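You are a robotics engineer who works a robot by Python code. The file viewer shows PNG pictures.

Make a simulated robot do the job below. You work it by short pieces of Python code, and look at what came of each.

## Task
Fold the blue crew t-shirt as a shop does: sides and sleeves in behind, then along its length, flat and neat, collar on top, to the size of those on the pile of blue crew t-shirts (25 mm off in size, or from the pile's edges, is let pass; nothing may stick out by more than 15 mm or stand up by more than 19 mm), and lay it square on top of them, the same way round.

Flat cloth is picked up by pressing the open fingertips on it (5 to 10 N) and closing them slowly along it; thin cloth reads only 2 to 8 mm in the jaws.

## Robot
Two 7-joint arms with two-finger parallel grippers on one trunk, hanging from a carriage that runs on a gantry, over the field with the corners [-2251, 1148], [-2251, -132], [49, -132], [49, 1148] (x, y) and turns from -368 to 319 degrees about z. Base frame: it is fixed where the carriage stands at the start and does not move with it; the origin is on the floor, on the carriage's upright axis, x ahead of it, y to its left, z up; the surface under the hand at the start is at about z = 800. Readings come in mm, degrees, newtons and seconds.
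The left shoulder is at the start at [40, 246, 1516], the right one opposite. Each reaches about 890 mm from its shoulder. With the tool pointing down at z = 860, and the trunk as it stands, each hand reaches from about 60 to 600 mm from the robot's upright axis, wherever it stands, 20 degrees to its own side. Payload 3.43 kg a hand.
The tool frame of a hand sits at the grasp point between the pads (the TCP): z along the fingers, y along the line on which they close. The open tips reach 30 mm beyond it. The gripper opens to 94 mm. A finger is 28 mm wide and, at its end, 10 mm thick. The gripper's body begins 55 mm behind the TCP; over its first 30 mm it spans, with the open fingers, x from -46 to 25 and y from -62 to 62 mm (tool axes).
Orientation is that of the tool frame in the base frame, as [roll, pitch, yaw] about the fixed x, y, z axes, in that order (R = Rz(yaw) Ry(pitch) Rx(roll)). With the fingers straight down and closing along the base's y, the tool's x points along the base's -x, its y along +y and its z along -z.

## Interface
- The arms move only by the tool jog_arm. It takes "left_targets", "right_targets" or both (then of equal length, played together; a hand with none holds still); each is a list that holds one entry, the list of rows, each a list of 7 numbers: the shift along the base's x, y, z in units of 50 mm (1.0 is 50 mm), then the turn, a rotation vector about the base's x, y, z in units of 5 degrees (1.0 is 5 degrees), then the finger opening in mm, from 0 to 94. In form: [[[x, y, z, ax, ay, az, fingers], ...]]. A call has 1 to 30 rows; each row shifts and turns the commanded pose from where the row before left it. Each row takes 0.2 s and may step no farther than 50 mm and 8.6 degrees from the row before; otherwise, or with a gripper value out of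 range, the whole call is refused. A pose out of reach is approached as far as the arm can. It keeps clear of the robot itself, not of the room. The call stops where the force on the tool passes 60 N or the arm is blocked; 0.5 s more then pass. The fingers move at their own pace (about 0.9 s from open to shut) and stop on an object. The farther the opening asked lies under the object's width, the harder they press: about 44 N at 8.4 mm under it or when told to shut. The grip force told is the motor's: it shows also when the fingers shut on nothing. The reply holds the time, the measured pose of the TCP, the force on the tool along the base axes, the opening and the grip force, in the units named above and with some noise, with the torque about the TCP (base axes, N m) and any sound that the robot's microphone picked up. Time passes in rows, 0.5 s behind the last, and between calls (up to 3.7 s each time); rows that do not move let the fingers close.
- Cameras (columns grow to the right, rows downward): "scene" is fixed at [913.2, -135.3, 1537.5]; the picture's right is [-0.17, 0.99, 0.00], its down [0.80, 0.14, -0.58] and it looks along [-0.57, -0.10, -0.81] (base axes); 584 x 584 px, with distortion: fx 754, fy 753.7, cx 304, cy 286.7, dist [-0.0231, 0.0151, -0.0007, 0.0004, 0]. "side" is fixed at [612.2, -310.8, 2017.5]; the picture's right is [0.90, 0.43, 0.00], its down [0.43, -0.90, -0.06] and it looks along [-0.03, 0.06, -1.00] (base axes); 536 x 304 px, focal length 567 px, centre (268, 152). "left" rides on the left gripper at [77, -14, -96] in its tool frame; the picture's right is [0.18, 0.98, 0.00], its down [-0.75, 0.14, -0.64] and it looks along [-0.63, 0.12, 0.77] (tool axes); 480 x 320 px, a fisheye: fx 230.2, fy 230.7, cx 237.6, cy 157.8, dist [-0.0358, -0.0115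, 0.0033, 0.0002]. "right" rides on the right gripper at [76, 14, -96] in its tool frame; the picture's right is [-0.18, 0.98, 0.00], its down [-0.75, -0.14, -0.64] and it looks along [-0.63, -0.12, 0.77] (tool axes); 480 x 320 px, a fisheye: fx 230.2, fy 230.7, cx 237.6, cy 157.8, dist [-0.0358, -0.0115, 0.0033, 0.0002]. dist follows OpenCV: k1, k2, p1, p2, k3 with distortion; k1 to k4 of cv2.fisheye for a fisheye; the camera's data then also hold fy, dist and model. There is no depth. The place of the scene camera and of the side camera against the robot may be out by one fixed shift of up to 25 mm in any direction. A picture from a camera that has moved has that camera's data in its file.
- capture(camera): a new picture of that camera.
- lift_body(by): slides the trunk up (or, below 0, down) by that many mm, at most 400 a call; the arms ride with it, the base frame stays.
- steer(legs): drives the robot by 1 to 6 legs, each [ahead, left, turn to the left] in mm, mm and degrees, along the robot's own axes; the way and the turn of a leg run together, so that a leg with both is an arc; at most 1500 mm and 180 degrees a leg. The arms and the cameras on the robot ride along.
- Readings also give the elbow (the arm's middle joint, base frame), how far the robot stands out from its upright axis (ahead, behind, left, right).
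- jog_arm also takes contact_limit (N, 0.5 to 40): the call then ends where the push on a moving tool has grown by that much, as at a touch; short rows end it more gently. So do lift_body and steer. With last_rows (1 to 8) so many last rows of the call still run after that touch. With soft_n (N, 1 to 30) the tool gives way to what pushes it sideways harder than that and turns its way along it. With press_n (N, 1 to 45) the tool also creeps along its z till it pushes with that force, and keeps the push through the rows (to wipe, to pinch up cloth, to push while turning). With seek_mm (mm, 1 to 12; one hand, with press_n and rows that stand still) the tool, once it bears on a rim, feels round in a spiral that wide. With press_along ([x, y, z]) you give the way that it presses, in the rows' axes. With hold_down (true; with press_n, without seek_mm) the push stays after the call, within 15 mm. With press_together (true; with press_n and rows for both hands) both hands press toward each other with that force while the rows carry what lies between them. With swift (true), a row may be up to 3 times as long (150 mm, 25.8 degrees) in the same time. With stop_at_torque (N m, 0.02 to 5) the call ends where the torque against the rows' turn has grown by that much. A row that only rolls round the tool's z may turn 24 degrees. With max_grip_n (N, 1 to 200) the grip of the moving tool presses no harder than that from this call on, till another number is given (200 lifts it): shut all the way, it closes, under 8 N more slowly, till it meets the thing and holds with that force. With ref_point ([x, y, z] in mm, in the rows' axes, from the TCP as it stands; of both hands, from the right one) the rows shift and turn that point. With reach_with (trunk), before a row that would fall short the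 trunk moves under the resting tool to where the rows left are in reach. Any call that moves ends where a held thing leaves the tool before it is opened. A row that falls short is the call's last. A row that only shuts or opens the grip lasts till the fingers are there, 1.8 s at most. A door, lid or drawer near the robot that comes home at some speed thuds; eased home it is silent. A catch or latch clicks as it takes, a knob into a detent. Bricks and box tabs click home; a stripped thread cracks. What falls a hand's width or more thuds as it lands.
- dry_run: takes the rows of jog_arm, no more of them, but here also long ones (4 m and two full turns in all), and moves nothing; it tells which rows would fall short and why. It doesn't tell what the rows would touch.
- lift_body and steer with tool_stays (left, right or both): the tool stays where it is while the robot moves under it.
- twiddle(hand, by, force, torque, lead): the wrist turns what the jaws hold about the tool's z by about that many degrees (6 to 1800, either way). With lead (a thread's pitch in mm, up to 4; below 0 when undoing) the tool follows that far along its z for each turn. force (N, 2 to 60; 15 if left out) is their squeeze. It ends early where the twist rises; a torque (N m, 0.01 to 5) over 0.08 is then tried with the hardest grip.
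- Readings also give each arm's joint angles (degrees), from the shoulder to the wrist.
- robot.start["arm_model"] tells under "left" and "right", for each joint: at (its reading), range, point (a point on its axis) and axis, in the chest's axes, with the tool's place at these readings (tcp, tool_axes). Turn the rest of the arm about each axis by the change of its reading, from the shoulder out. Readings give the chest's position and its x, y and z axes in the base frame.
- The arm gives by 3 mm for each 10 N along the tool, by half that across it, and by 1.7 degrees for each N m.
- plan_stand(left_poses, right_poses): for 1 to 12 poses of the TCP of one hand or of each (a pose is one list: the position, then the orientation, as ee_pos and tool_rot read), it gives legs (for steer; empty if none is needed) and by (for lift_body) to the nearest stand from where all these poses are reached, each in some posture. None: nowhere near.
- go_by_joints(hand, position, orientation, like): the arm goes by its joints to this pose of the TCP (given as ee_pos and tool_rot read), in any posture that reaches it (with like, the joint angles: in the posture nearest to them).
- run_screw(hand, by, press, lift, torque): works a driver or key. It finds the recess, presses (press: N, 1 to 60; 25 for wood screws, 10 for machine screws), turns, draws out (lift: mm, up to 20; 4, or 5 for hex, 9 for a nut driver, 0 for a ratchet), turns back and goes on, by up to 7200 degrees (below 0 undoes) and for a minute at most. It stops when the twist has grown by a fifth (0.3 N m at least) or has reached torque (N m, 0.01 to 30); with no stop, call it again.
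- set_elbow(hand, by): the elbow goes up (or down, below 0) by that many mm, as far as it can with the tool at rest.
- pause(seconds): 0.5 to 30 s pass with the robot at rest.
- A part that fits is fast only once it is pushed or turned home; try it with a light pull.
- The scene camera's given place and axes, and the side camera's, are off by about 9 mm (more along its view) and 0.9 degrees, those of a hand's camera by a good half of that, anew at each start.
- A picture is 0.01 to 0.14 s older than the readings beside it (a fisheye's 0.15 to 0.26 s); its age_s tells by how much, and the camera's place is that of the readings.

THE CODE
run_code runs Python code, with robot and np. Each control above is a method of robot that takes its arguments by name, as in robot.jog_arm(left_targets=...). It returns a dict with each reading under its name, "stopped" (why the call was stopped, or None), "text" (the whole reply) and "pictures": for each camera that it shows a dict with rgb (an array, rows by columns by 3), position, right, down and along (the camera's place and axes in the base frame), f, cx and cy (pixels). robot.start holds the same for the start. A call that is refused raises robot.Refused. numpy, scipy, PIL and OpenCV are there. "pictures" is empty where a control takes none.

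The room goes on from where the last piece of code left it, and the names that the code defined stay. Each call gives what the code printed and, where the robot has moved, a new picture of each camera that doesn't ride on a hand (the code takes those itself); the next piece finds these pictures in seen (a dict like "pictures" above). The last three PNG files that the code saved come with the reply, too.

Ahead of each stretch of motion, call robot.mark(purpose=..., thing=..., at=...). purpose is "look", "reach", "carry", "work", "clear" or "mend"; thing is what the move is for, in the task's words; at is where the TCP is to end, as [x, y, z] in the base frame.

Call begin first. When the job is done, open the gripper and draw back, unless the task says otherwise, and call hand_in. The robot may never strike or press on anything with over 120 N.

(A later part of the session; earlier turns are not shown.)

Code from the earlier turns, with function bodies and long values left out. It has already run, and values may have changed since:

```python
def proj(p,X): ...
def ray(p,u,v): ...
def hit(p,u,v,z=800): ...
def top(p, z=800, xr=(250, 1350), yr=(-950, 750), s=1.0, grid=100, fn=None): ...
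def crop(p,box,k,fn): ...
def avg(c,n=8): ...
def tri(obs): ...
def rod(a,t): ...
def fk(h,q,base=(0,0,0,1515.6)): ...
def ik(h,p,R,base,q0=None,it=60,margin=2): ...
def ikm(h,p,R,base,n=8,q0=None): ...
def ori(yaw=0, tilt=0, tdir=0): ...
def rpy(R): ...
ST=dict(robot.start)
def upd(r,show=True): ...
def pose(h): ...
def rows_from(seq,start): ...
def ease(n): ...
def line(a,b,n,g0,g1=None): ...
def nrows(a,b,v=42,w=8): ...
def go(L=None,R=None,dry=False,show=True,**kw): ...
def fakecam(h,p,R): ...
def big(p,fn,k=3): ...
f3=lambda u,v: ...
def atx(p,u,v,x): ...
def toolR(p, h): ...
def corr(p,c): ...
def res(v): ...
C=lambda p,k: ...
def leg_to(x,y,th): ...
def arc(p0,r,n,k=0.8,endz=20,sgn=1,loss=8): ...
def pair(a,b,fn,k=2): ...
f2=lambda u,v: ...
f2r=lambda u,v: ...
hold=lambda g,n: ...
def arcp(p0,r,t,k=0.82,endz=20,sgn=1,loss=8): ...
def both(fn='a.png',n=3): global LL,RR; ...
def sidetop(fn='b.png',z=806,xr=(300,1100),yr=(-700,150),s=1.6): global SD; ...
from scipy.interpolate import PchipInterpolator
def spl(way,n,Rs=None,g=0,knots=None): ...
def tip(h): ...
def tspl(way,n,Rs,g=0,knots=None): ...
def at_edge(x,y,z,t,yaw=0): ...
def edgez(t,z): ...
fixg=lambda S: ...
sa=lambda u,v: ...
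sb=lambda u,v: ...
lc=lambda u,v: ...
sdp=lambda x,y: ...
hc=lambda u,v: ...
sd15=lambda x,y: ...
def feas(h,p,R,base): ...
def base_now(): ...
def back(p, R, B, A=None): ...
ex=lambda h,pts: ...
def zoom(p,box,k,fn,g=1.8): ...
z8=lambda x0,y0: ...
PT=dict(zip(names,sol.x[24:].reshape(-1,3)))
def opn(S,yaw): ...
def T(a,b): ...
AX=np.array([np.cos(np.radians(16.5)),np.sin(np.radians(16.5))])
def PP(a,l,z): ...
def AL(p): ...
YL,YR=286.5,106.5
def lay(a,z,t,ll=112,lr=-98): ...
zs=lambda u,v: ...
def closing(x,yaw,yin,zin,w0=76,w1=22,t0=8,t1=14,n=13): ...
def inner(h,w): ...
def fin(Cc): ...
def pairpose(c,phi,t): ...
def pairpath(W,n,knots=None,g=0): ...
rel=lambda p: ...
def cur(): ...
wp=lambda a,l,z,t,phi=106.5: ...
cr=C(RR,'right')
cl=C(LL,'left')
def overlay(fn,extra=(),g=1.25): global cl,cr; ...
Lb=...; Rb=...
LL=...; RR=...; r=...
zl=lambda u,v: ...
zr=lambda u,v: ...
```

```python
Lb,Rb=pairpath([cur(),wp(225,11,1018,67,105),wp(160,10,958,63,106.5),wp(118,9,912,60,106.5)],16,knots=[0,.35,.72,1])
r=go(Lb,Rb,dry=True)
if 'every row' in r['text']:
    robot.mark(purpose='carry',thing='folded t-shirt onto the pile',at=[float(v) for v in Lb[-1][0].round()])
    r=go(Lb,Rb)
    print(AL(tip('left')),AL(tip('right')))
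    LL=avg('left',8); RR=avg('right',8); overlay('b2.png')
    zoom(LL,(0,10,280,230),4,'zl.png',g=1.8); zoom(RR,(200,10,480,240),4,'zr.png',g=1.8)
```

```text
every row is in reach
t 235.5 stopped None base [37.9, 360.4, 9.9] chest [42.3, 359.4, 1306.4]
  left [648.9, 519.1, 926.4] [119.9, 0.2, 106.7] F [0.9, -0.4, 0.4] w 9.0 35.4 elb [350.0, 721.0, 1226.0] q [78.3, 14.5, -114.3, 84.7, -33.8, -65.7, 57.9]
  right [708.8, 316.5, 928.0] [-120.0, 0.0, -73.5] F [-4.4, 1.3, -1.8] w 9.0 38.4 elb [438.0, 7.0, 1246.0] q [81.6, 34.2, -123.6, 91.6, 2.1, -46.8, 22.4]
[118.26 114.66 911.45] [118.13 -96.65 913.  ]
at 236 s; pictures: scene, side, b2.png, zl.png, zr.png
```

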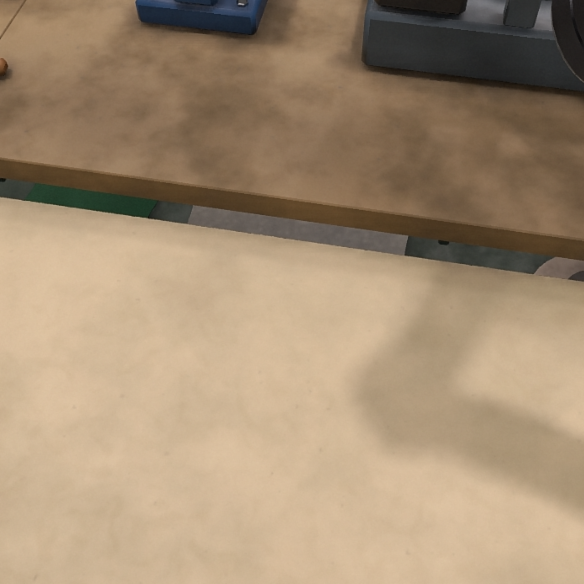

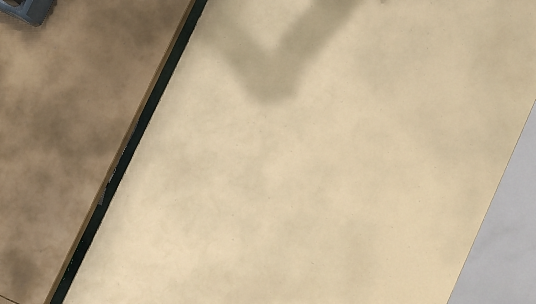

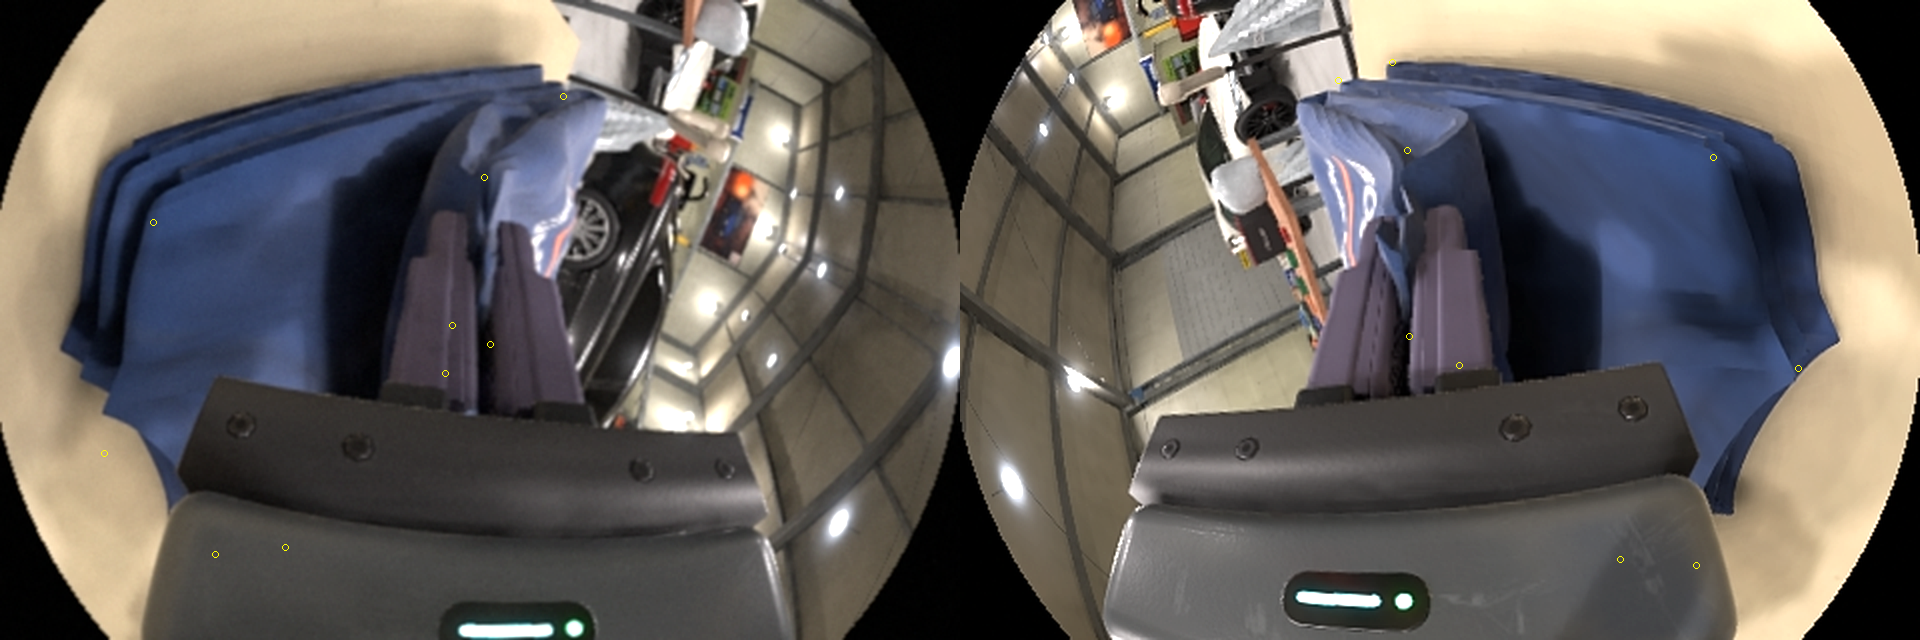

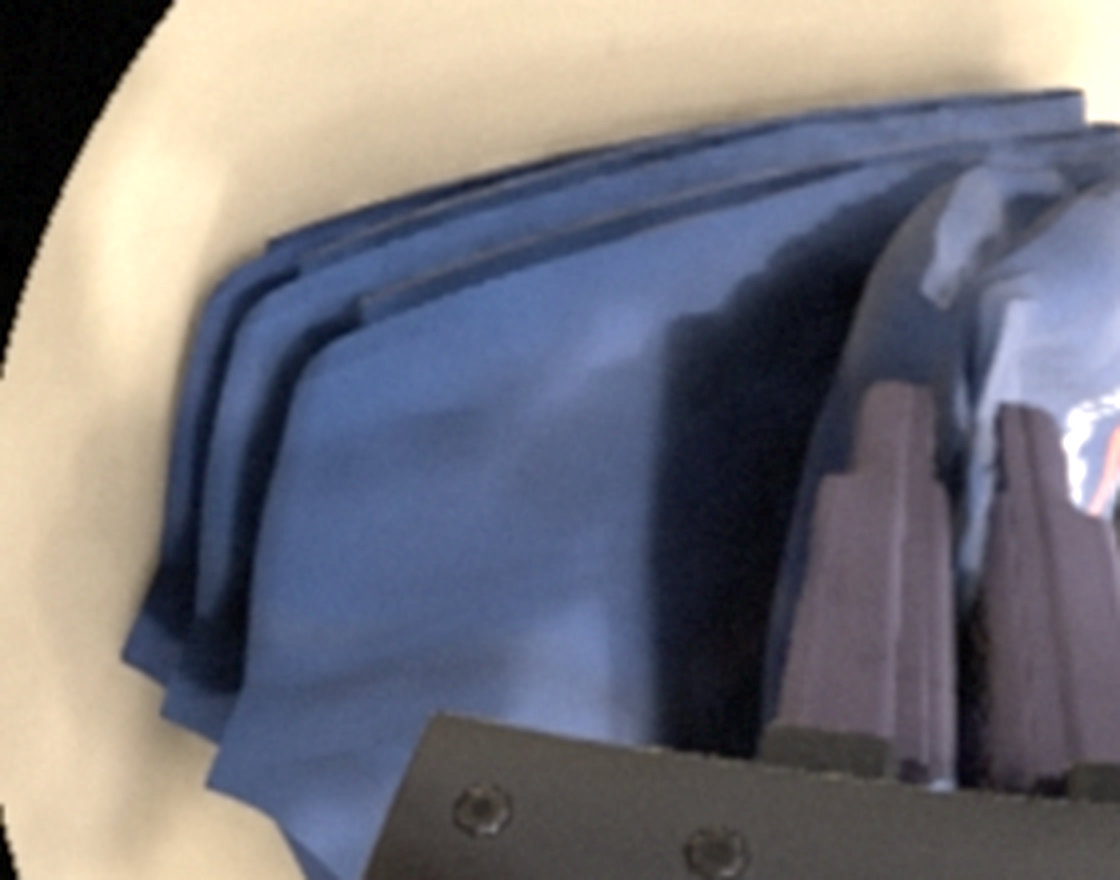

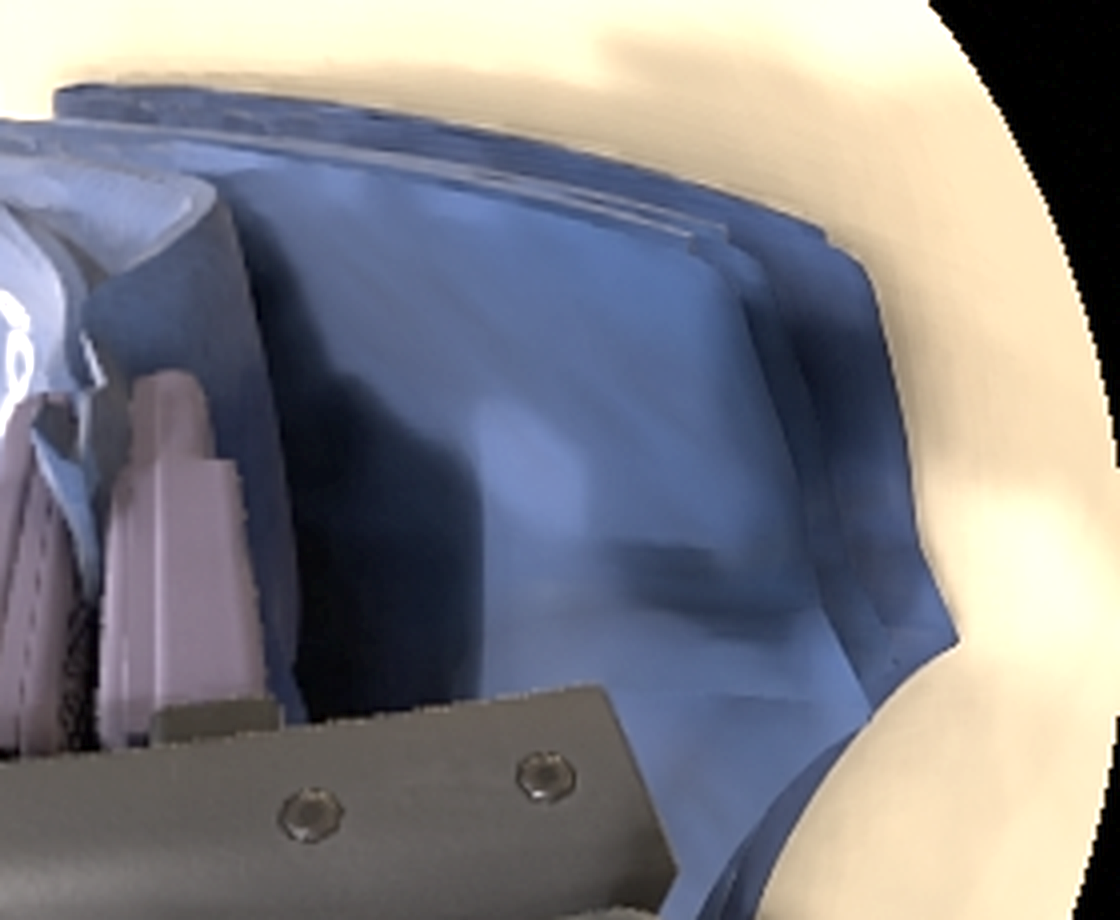

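```python
V1=(cl,cr)
for nm,cam,uv,zz in [('neck top L',cl,zl(207,785),(840,850)),('neck mid L',cl,zl(162,712),(820,830)),('neck low L',cl,zl(122,658),(802,810)),
    ('sh top L',cl,zl(305,365),(848,856)),('side top L',cl,zl(360,322),(855,)),('side top L2',cl,zl(700,212),(857,)),('side low L',cl,zl(268,243),(802,810)),('far low L',cl,zl(1080,92),(802,810)),
    ('bundle L knee',cl,zl(975,168),(865,)),('bundle far L',cl,(603/2,98/2),(885,895)),('pile far top L',cl,(568/2,84/2),(845,855))]:
    print(nm,[AL(hit(cam,*uv,z)).round().tolist() for z in zz])
zr=lambda u,v:(200+u/4,10+v/4)
for nm,cam,uv,zz in [('neck top R',cr,zr(872,715),(840,850)),('neck low R',cr,zr(958,640),(802,810)),('sh top R',cr,zr(718,268),(848,856)),('side top R',cr,zr(690,250),(855,)),('side top R2',cr,zr(350,172),(857,)),
    ('side low R',cr,zr(825,235),(802,810)),('far low R',cr,zr(58,90),(802,810)),('bundle R knee',cr,zr(210,182),(865,)),('bundle far R',cr,((1298-960)/2,102/2),(885,895)),('pile far top R',cr,((1340-960)/2,81/2),(845,855))]:
    print(nm,[AL(hit(cam,*uv,z)).round().tolist() for z in zz])
print({k:AL(PT[k]).round().tolist() for k in ('nRb','nLb','nRt','nLt','sRt','sLt','fLt','fRt','fRb')})
print(AL(cl['position']),AL(cr['position']))
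```

```text
neck top L [[2.0, 76.0, 840.0], [2.0, 86.0, 850.0]]
neck mid L [[2.0, 79.0, 820.0], [1.0, 87.0, 830.0]]
neck low L [[-1.0, 82.0, 802.0], [-1.0, 87.0, 810.0]]
sh top L [[40.0, 139.0, 848.0], [37.0, 143.0, 856.0]]
side top L [[47.0, 145.0, 855.0]]
side top L2 [[113.0, 145.0, 857.0]]
side low L [[53.0, 144.0, 802.0], [50.0, 147.0, 810.0]]
far low L [[431.0, 143.0, 802.0], [409.0, 146.0, 810.0]]
bundle L knee [[201.0, 144.0, 865.0]]
bundle far L [[363.0, 142.0, 885.0], [315.0, 149.0, 895.0]]
pile far top L [[394.0, 139.0, 845.0], [360.0, 144.0, 855.0]]
neck top R [[6.0, -68.0, 840.0], [5.0, -76.0, 850.0]]
neck low R [[-1.0, -64.0, 802.0], [-1.0, -70.0, 810.0]]
sh top R [[50.0, -130.0, 848.0], [46.0, -133.0, 856.0]]
side top R [[51.0, -134.0, 855.0]]
side top R2 [[120.0, -130.0, 857.0]]
side low R [[49.0, -127.0, 802.0], [46.0, -129.0, 810.0]]
far low R [[372.0, -123.0, 802.0], [353.0, -125.0, 810.0]]
bundle R knee [[156.0, -125.0, 865.0]]
bundle far R [[386.0, -114.0, 885.0], [335.0, -122.0, 895.0]]
pile far top R [[384.0, -120.0, 845.0], [350.0, -125.0, 855.0]]
{'nRb': [-0.0, -66.0, 802.0], 'nLb': [1.0, 82.0, 799.0], 'nRt': [7.0, -70.0, 838.0], 'nLt': [-7.0, 70.0, 849.0], 'sRt': [52.0, -127.0, 846.0], 'sLt': [37.0, 137.0, 854.0], 'fLt': [337.0, 136.0, 861.0], 'fRt': [342.0, -127.0, 859.0], 'fRb': [342.0, -128.0, 811.0]}
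[ -3.18 193.75 962.06] [  -6.83 -174.42  962.83]
at 236 s; pictures: none, as the robot has not moved
```

```python
Lb,Rb=pairpath([cur(),wp(99,8.5,890,60),wp(88,8,873,60)],8,knots=[0,.5,1])
r=go(Lb,Rb,dry=True)
if 'every row' in r['text']:
    robot.mark(purpose='carry',thing='folded t-shirt onto the pile',at=[float(v) for v in Lb[-1][0].round()])
    r=go(Lb,Rb)
    print(AL(tip('left')),AL(tip('right')))
    LL=avg('left',8); RR=avg('right',8); overlay('b2.png')
    zoom(LL,(120,10,360,200),5,'zl.png',g=1.8); zoom(RR,(120,10,360,200),5,'zr.png',g=1.8)
```

```text
every row is in reach
t 242.8 stopped None base [37.9, 360.4, 9.9] chest [42.6, 359.4, 1305.4]
  left [620.4, 509.2, 888.4] [120.2, 0.1, 106.7] F [0.8, 0.6, 1.7] w 9.0 35.9 elb [348.0, 713.0, 1206.0] q [75.3, 13.0, -117.8, 85.1, -30.5, -69.0, 58.8]
  right [680.3, 307.0, 887.9] [-120.2, -0.3, -73.6] F [-3.6, 0.8, -1.0] w 9.0 38.5 elb [430.0, 2.0, 1218.0] q [76.3, 34.7, -125.2, 92.1, 11.0, -48.9, 16.0]
[ 88.04 113.29 873.31] [ 88.05 -97.79 872.81]
at 244 s; pictures: scene, side, b2.png, zl.png, zr.png
```

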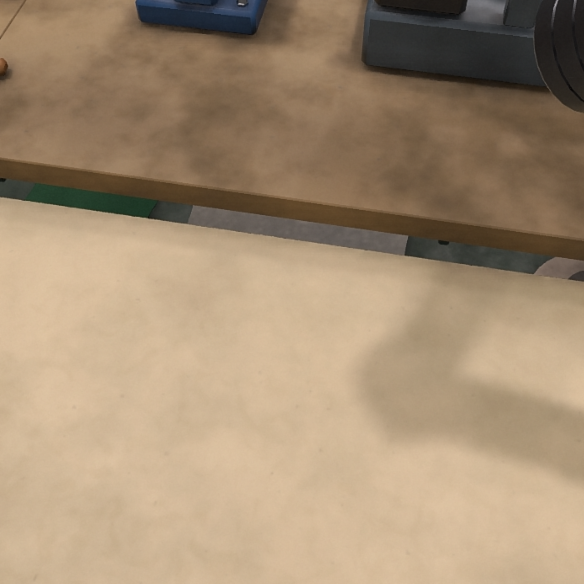

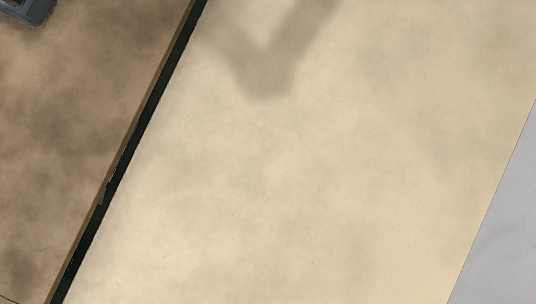

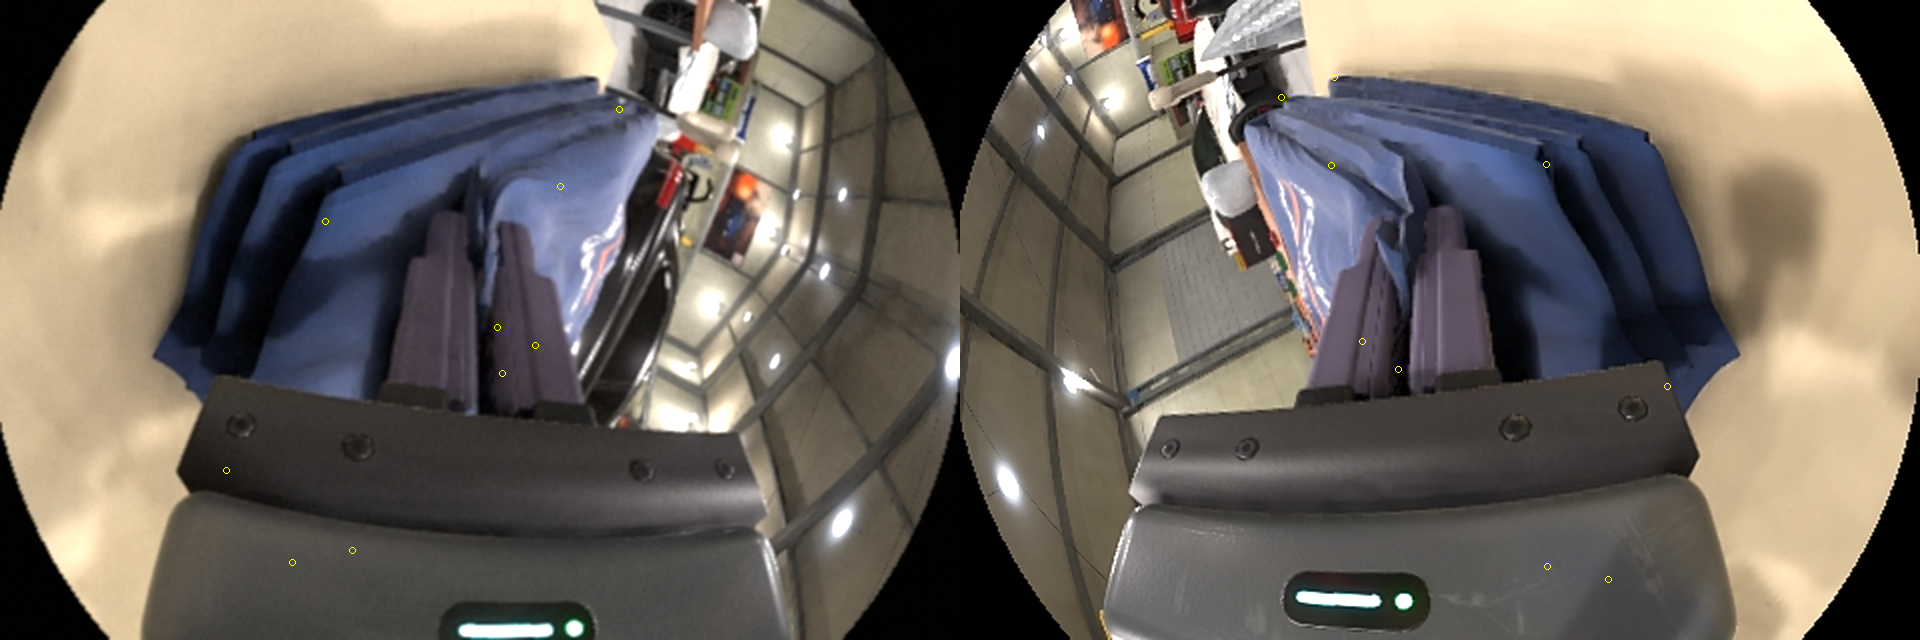

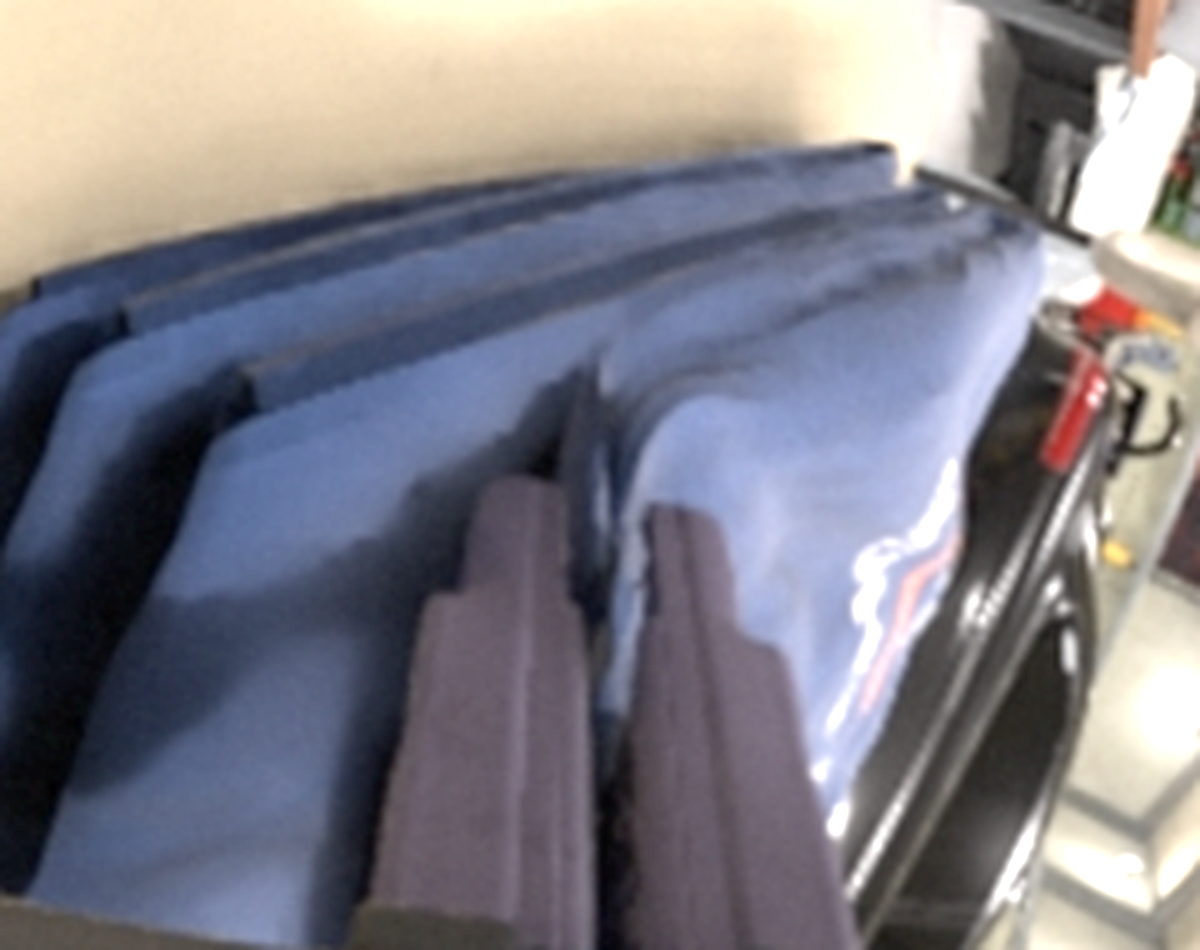

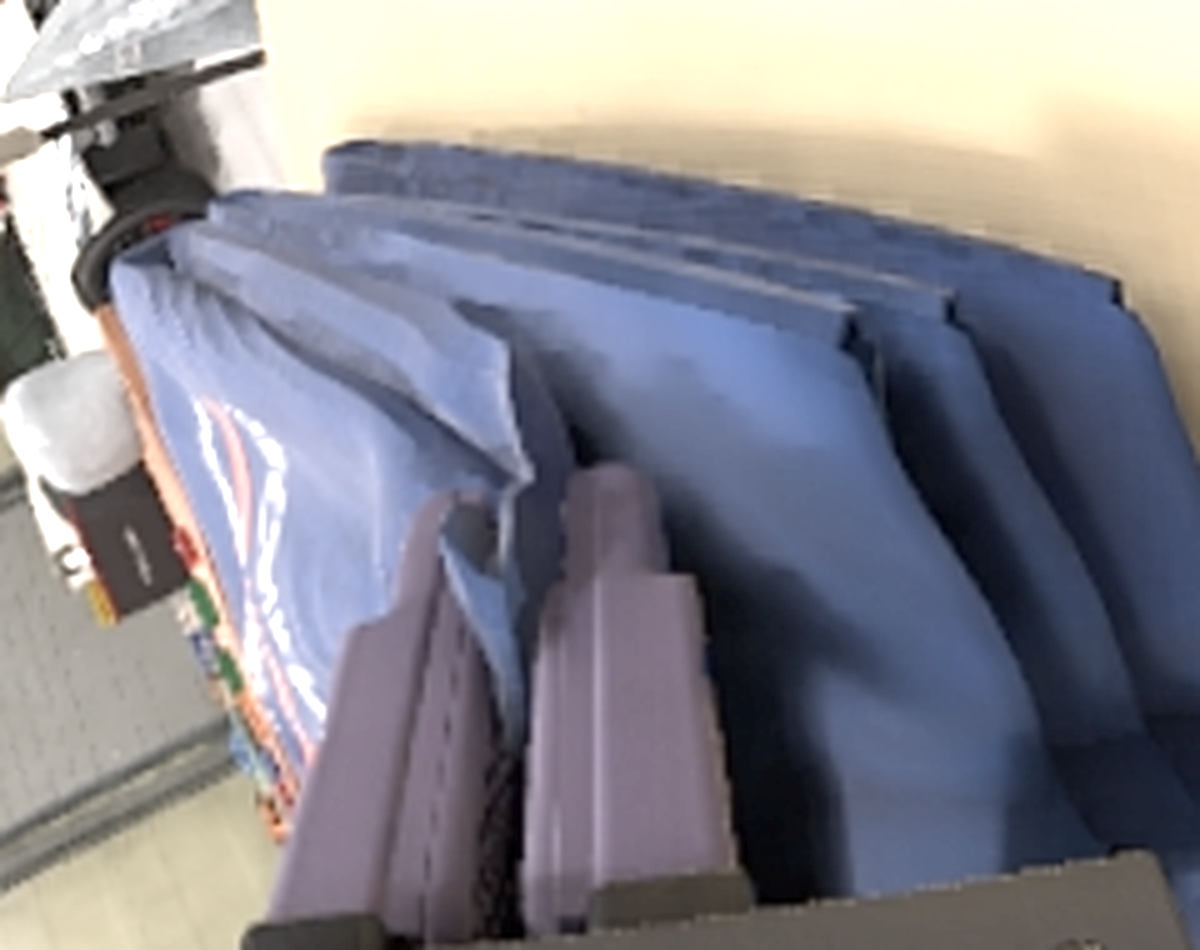

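```python
AX3=np.r_[AX,0]
def evec(t): return AX3*np.cos(np.radians(t))+np.array([0,0,np.sin(np.radians(t))])
def lowfin(a,l,z,t,w,yaw):
    # pose that puts the near/lower pad's tip edge at (a,l,z)
    R=ori(yaw,t,16.5); return (PP(a,l,z)+evec(t)*w/2-30*R[:,2],R,w)
pl=AL(tip('left')-evec(60)*4.5); pr=AL(tip('right')-evec(60)*4.5); print(pl,pr)
ws=[16,28,42,56,66,66]
Lb=[lowfin(*pl,60,w,YL) for w in ws]; Rb=[lowfin(*pr,60,w,YR) for w in ws]
robot.mark(purpose='clear',thing='folded t-shirt on the pile',at=[float(v) for v in Lb[-1][0].round()])
r=go(Lb,Rb)
LL=avg('left',8); RR=avg('right',8); overlay('b2.png')
zoom(LL,(120,30,360,220),5,'zl.png',g=1.8); zoom(RR,(120,30,360,220),5,'zr.png',g=1.8)
```

```text
[ 85.79 113.29 869.41] [ 85.8  -97.79 868.91]
t 245.7 stopped None base [37.9, 360.4, 9.9] chest [42.2, 359.4, 1305.5]
  left [633.1, 513.5, 912.6] [119.8, -0.3, 106.1] F [-1.0, -0.9, -0.5] w 66.2 0.0 elb [350.0, 719.0, 1220.0] q [77.6, 14.0, -116.2, 86.1, -33.3, -67.6, 58.9]
  right [693.3, 310.8, 911.6] [-119.9, 0.3, -73.6] F [-6.0, 0.8, -0.6] w 65.5 0.5 elb [430.0, -3.0, 1228.0] q [77.7, 35.9, -122.1, 92.9, 6.9, -47.9, 17.1]
at 246 s; pictures: scene, side, b2.png, zl.png, zr.png
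```

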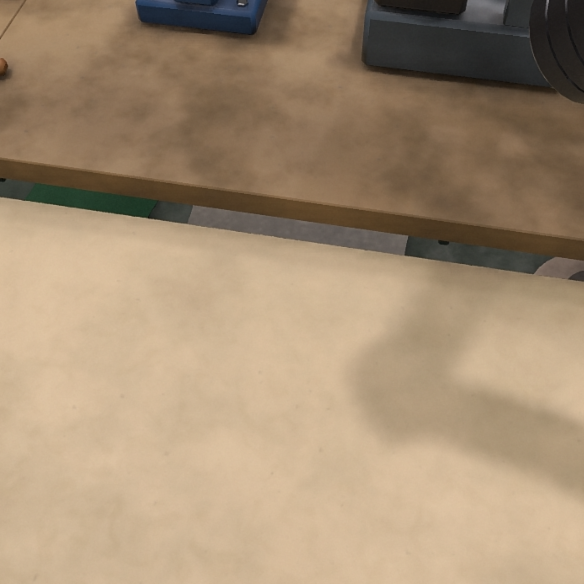

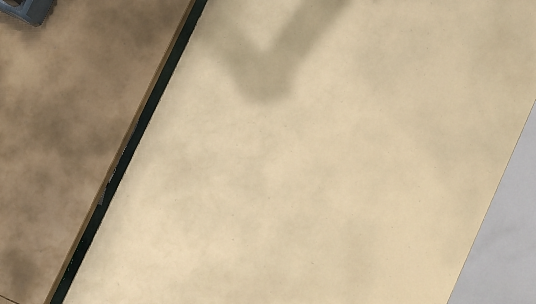

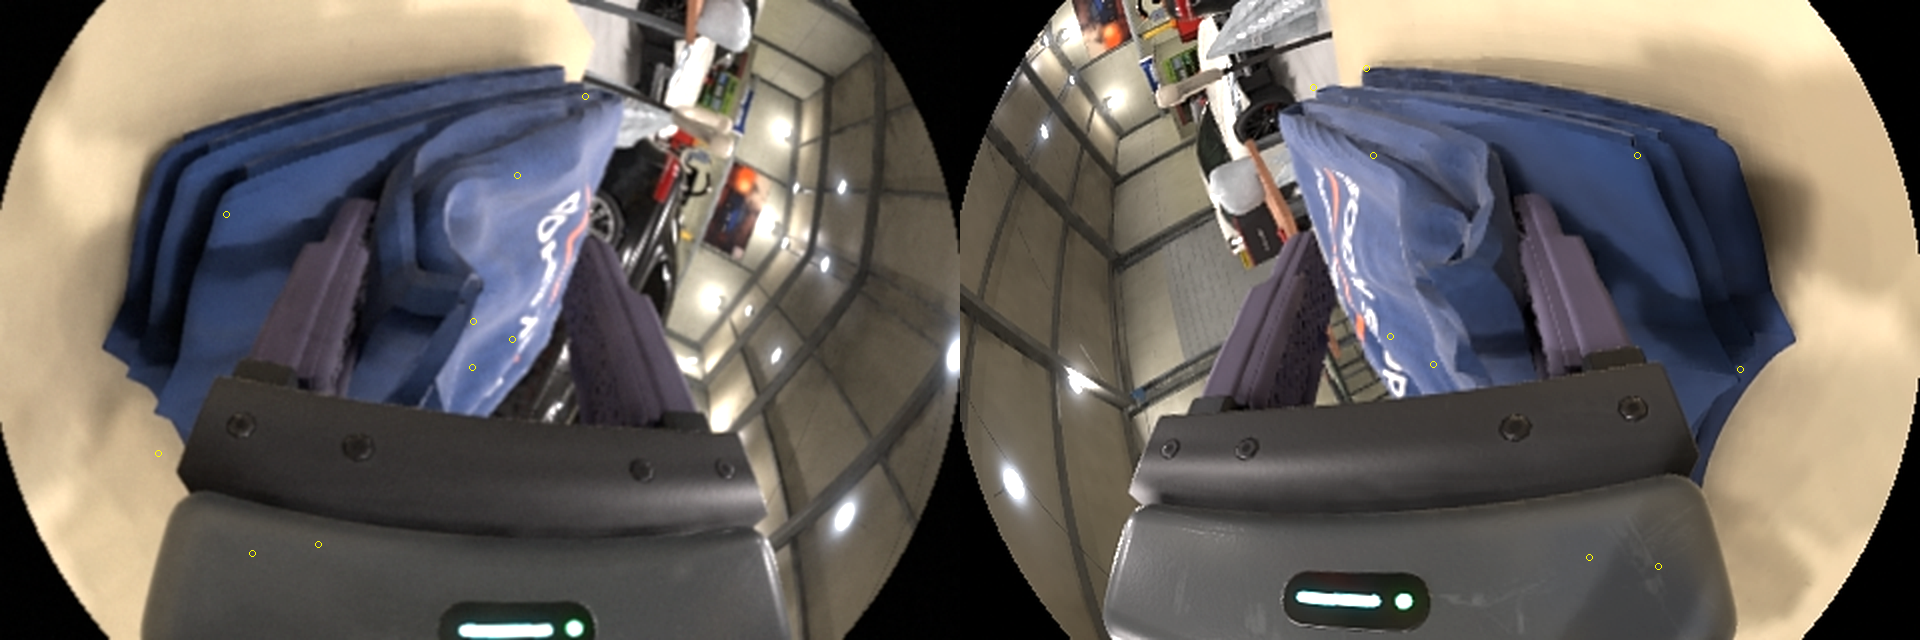

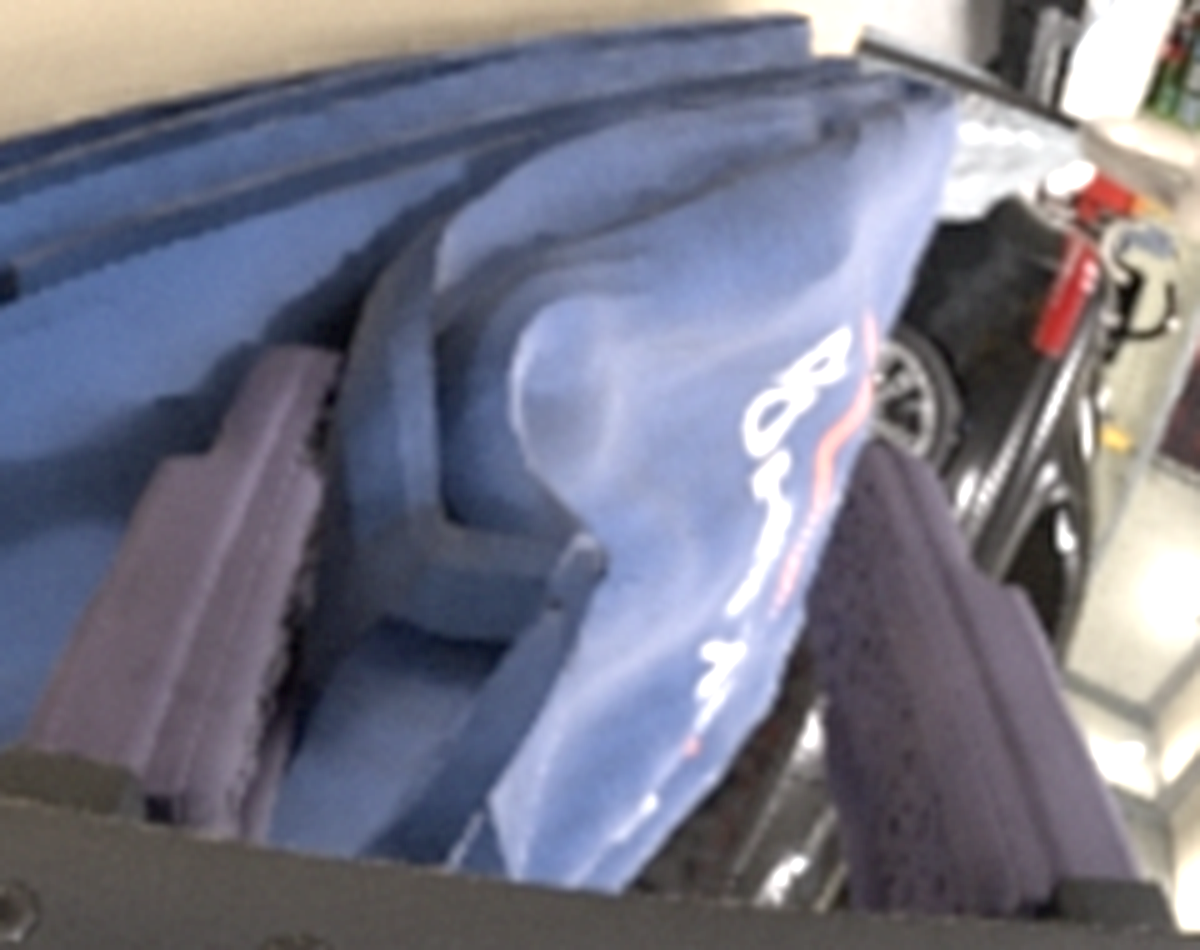

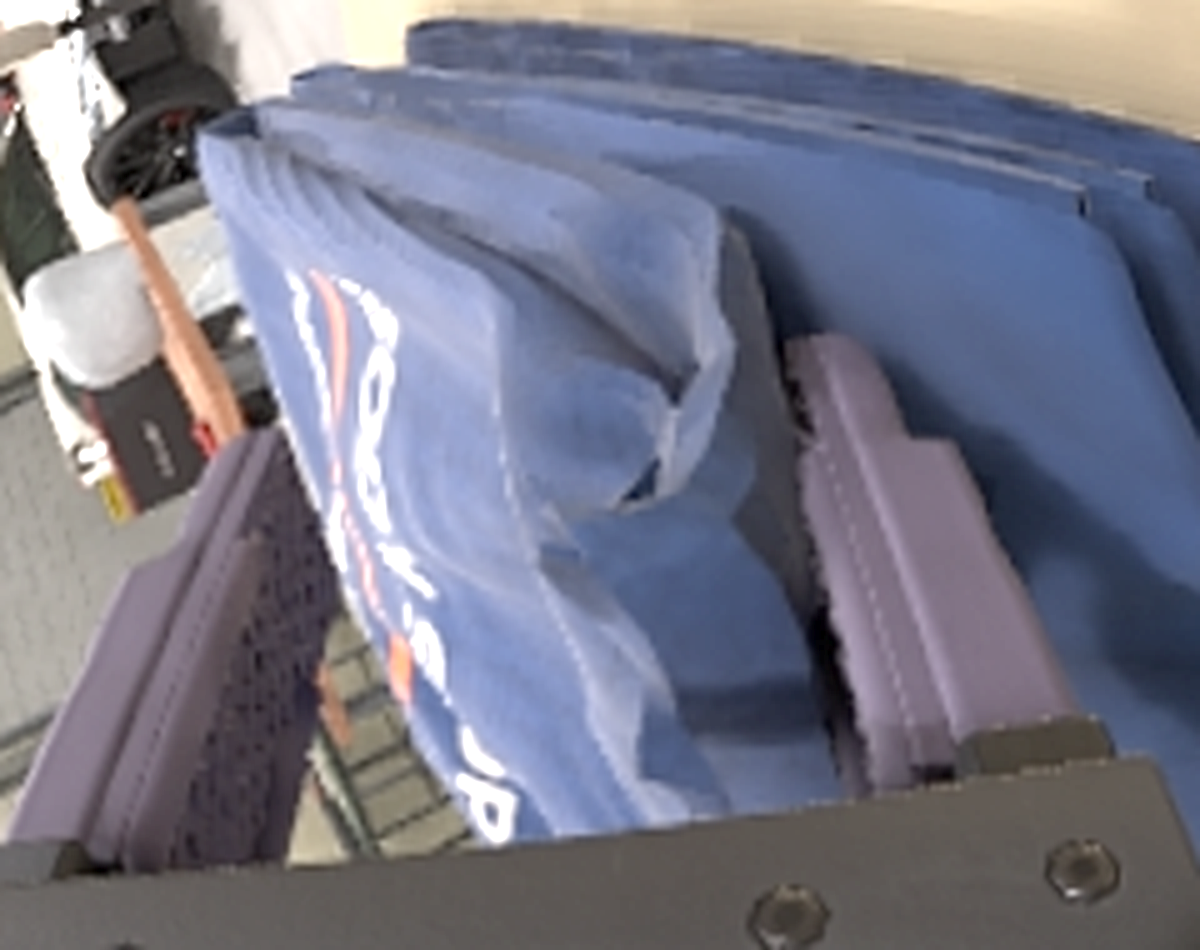

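```python
def farfin(a,l,z,t,w,yaw):
    R=ori(yaw,t,16.5); return (PP(a,l,z)-evec(t)*w/2-30*R[:,2],R,w)
def fpath(W,n,yaw,knots=None):
    W=np.array(W,float); k=np.linspace(0,1,len(W)) if knots is None else np.array(knots,float)
    f=PchipInterpolator(k,W,axis=0); return [farfin(*f(t),yaw) for t in np.clip(ease(n),0,1)]
fl=AL(tip('left')+evec(60)*33); fr=AL(tip('right')+evec(60)*33); print(fl,fr)
kn=[0,.24,.42,.7,1]
Lb=fpath([[*fl,60,66],[122,114,908,36,66],[112,115,895,23,66],[68,116,887,18,66],[14,117,880,16,66]],22,YL,kn)
Rb=fpath([[*fr,60,66],[122,-99,907,36,66],[112,-100,893,23,66],[68,-101,885,18,66],[14,-102,879,16,66]],22,YR,kn)
for p,R,w in Rb[::2]: print((AL(p+30*R[:,2]-evec(np.degrees(np.arccos(-R[2,2])))*43)).round(),end=' ')
r=go(Lb,Rb,dry=True)
if 'every row' in r['text']:
    robot.mark(purpose='work',thing='stroke the collar edge of the t-shirt flat',at=[float(v) for v in Lb[-1][0].round()])
    r=go(Lb,Rb)
    LL=avg('left',8); RR=avg('right',8); overlay('b2.png')
    zoom(LL,(160,0,440,220),4,'zl.png',g=1.8); zoom(RR,(40,0,320,220),4,'zr.png',g=1.8)
```

```text
[118.05 113.63 926.27] [118.17 -97.68 925.22]
[ 78. -98. 859.] [ 71. -98. 860.] [ 63. -99. 862.] [ 55. -99. 863.] [  44. -100.  863.] [  32. -100.  863.] [  15. -101.  862.] [  -4. -101.  862.] [ -21. -101.  860.] [ -39. -102.  859.] [ -55. -102.  858.] every row is in reach
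t 250.5 stopped None base [37.9, 360.4, 9.9] chest [42.2, 359.2, 1305.0]
  left [535.2, 487.2, 900.2] [164.2, -0.1, 106.7] F [-0.9, -1.0, -1.0] w 66.2 0.0 elb [354.0, 718.0, 1234.0] q [78.8, 14.2, -100.9, 87.0, -72.6, -25.7, 78.5]
  right [597.4, 277.6, 899.3] [-164.2, -0.1, -73.3] F [-0.9, 0.8, 0.0] w 65.5 0.1 elb [437.0, 3.0, 1250.0] q [80.5, 35.7, -103.1, 94.3, -61.4, -21.2, 48.4]
at 250 s; pictures: scene, side, b2.png, zl.png, zr.png
```

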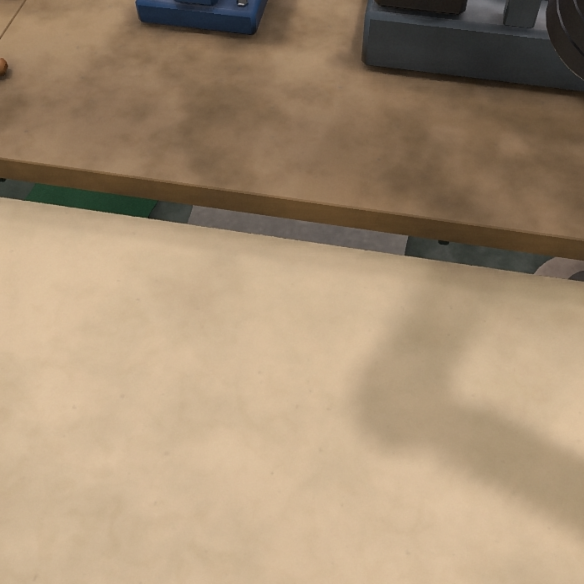

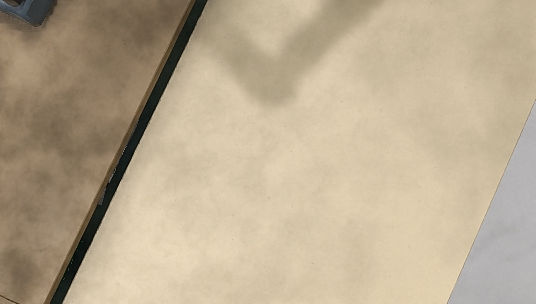

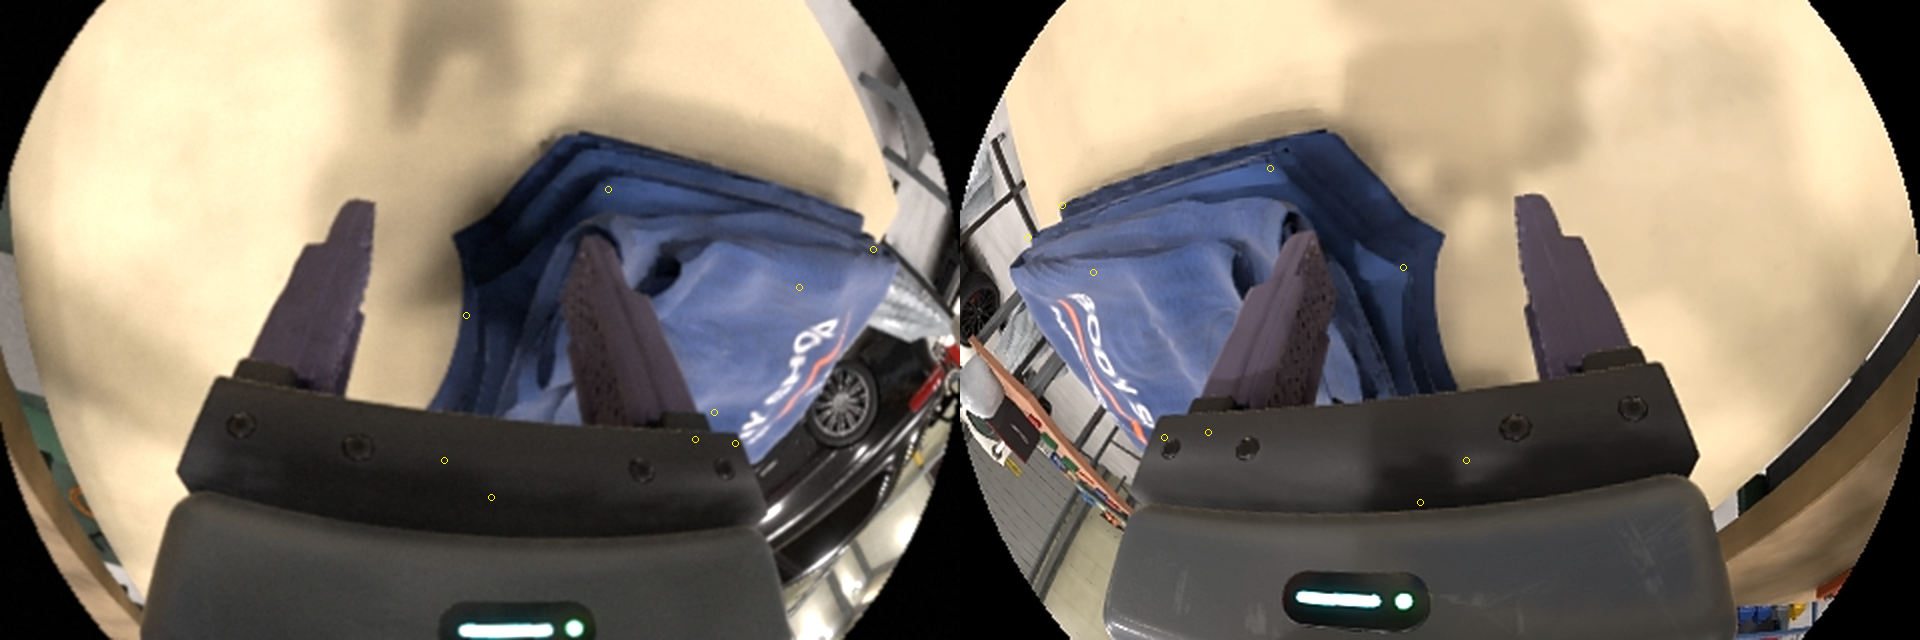

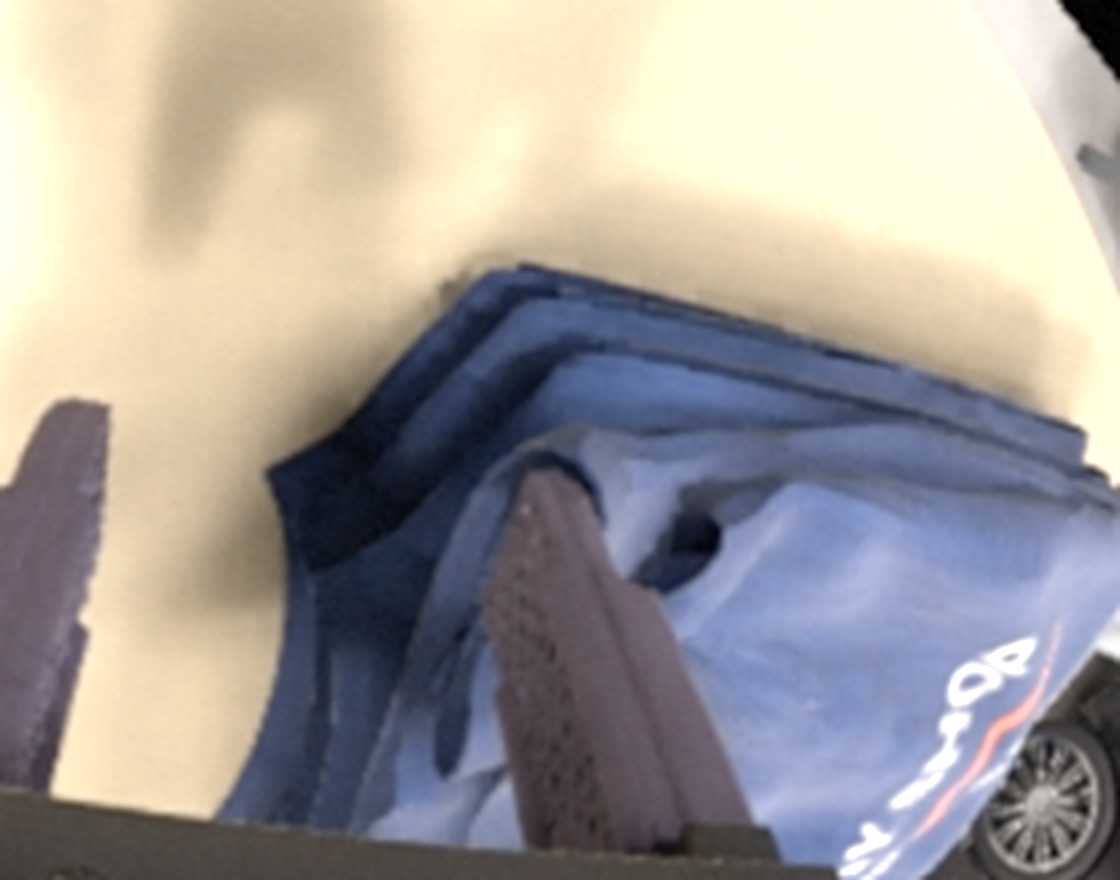

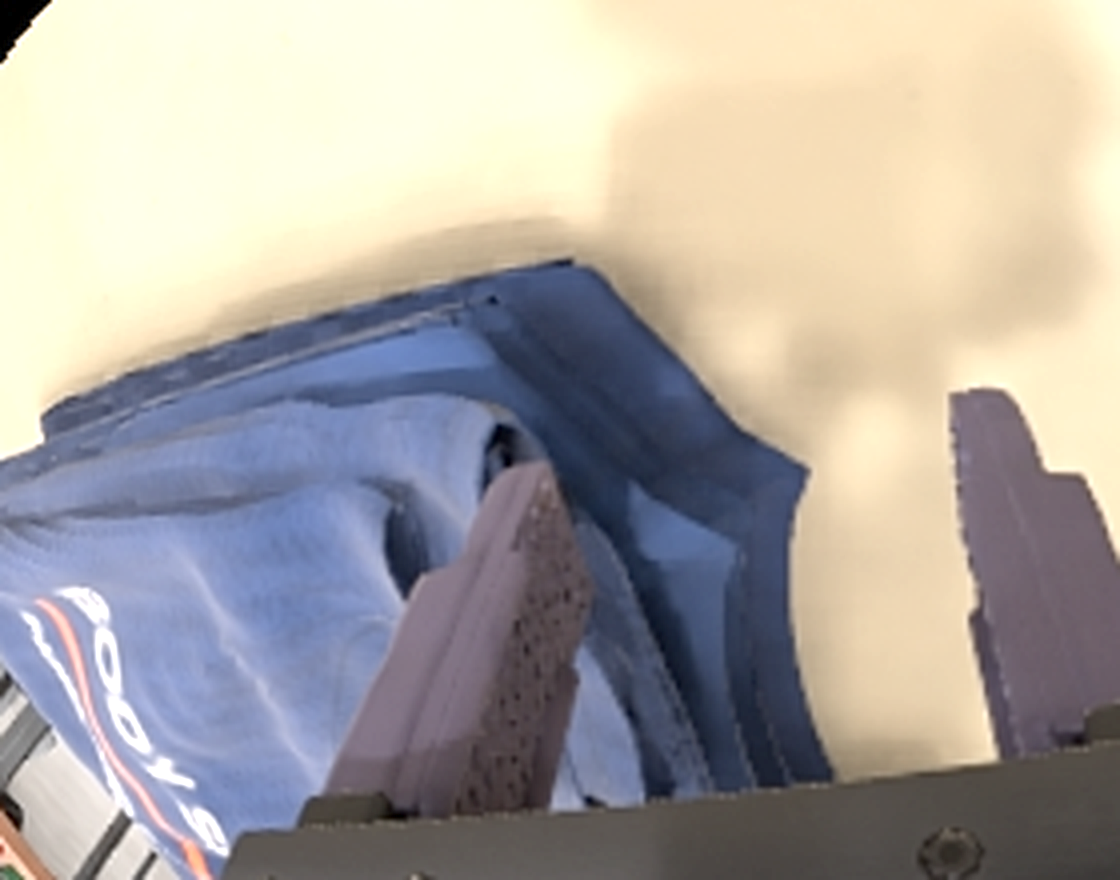

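```python
def ff(h):
    p,R=pose(h); t=np.degrees(np.arccos(-R[2,2])); w=ST[h+'_grip_width']; return [*AL(tip(h)+evec(t)*w/2),t,w]
kn=[0,.4,1]
Lb=fpath([ff('left'),[25,122,925,16,70],[105,132,950,18,80]],9,YL,kn)
Rb=fpath([ff('right'),[25,-107,925,16,70],[105,-117,950,18,80]],9,YR,kn)
robot.mark(purpose='reach',thing='turned-back shoulder edge of the t-shirt',at=[float(v) for v in Lb[-1][0].round()])
V2=(cl,cr)
r=go(Lb,Rb)
LL=avg('left',10); RR=avg('right',10); overlay('b2.png')
zoom(LL,(120,30,400,220),4,'zl.png',g=1.8); zoom(RR,(80,30,360,220),4,'zr.png',g=1.8)
```

```text
t 252.7 stopped None base [37.9, 360.4, 9.9] chest [42.3, 359.3, 1305.1]
  left [611.3, 526.0, 966.6] [162.1, 0.1, 106.3] F [-2.0, -1.5, 0.2] w 78.5 0.1 elb [361.0, 718.0, 1297.0] q [90.1, 13.9, -105.5, 78.5, -68.9, -13.8, 70.8]
  right [682.1, 287.2, 966.2] [-162.1, 0.2, -73.6] F [-3.4, 0.2, -2.2] w 79.6 0.1 elb [451.0, 31.0, 1283.0] q [86.9, 30.8, -100.3, 80.2, -64.4, -12.5, 41.5]
at 253 s; pictures: scene, side, b2.png, zl.png, zr.png
```

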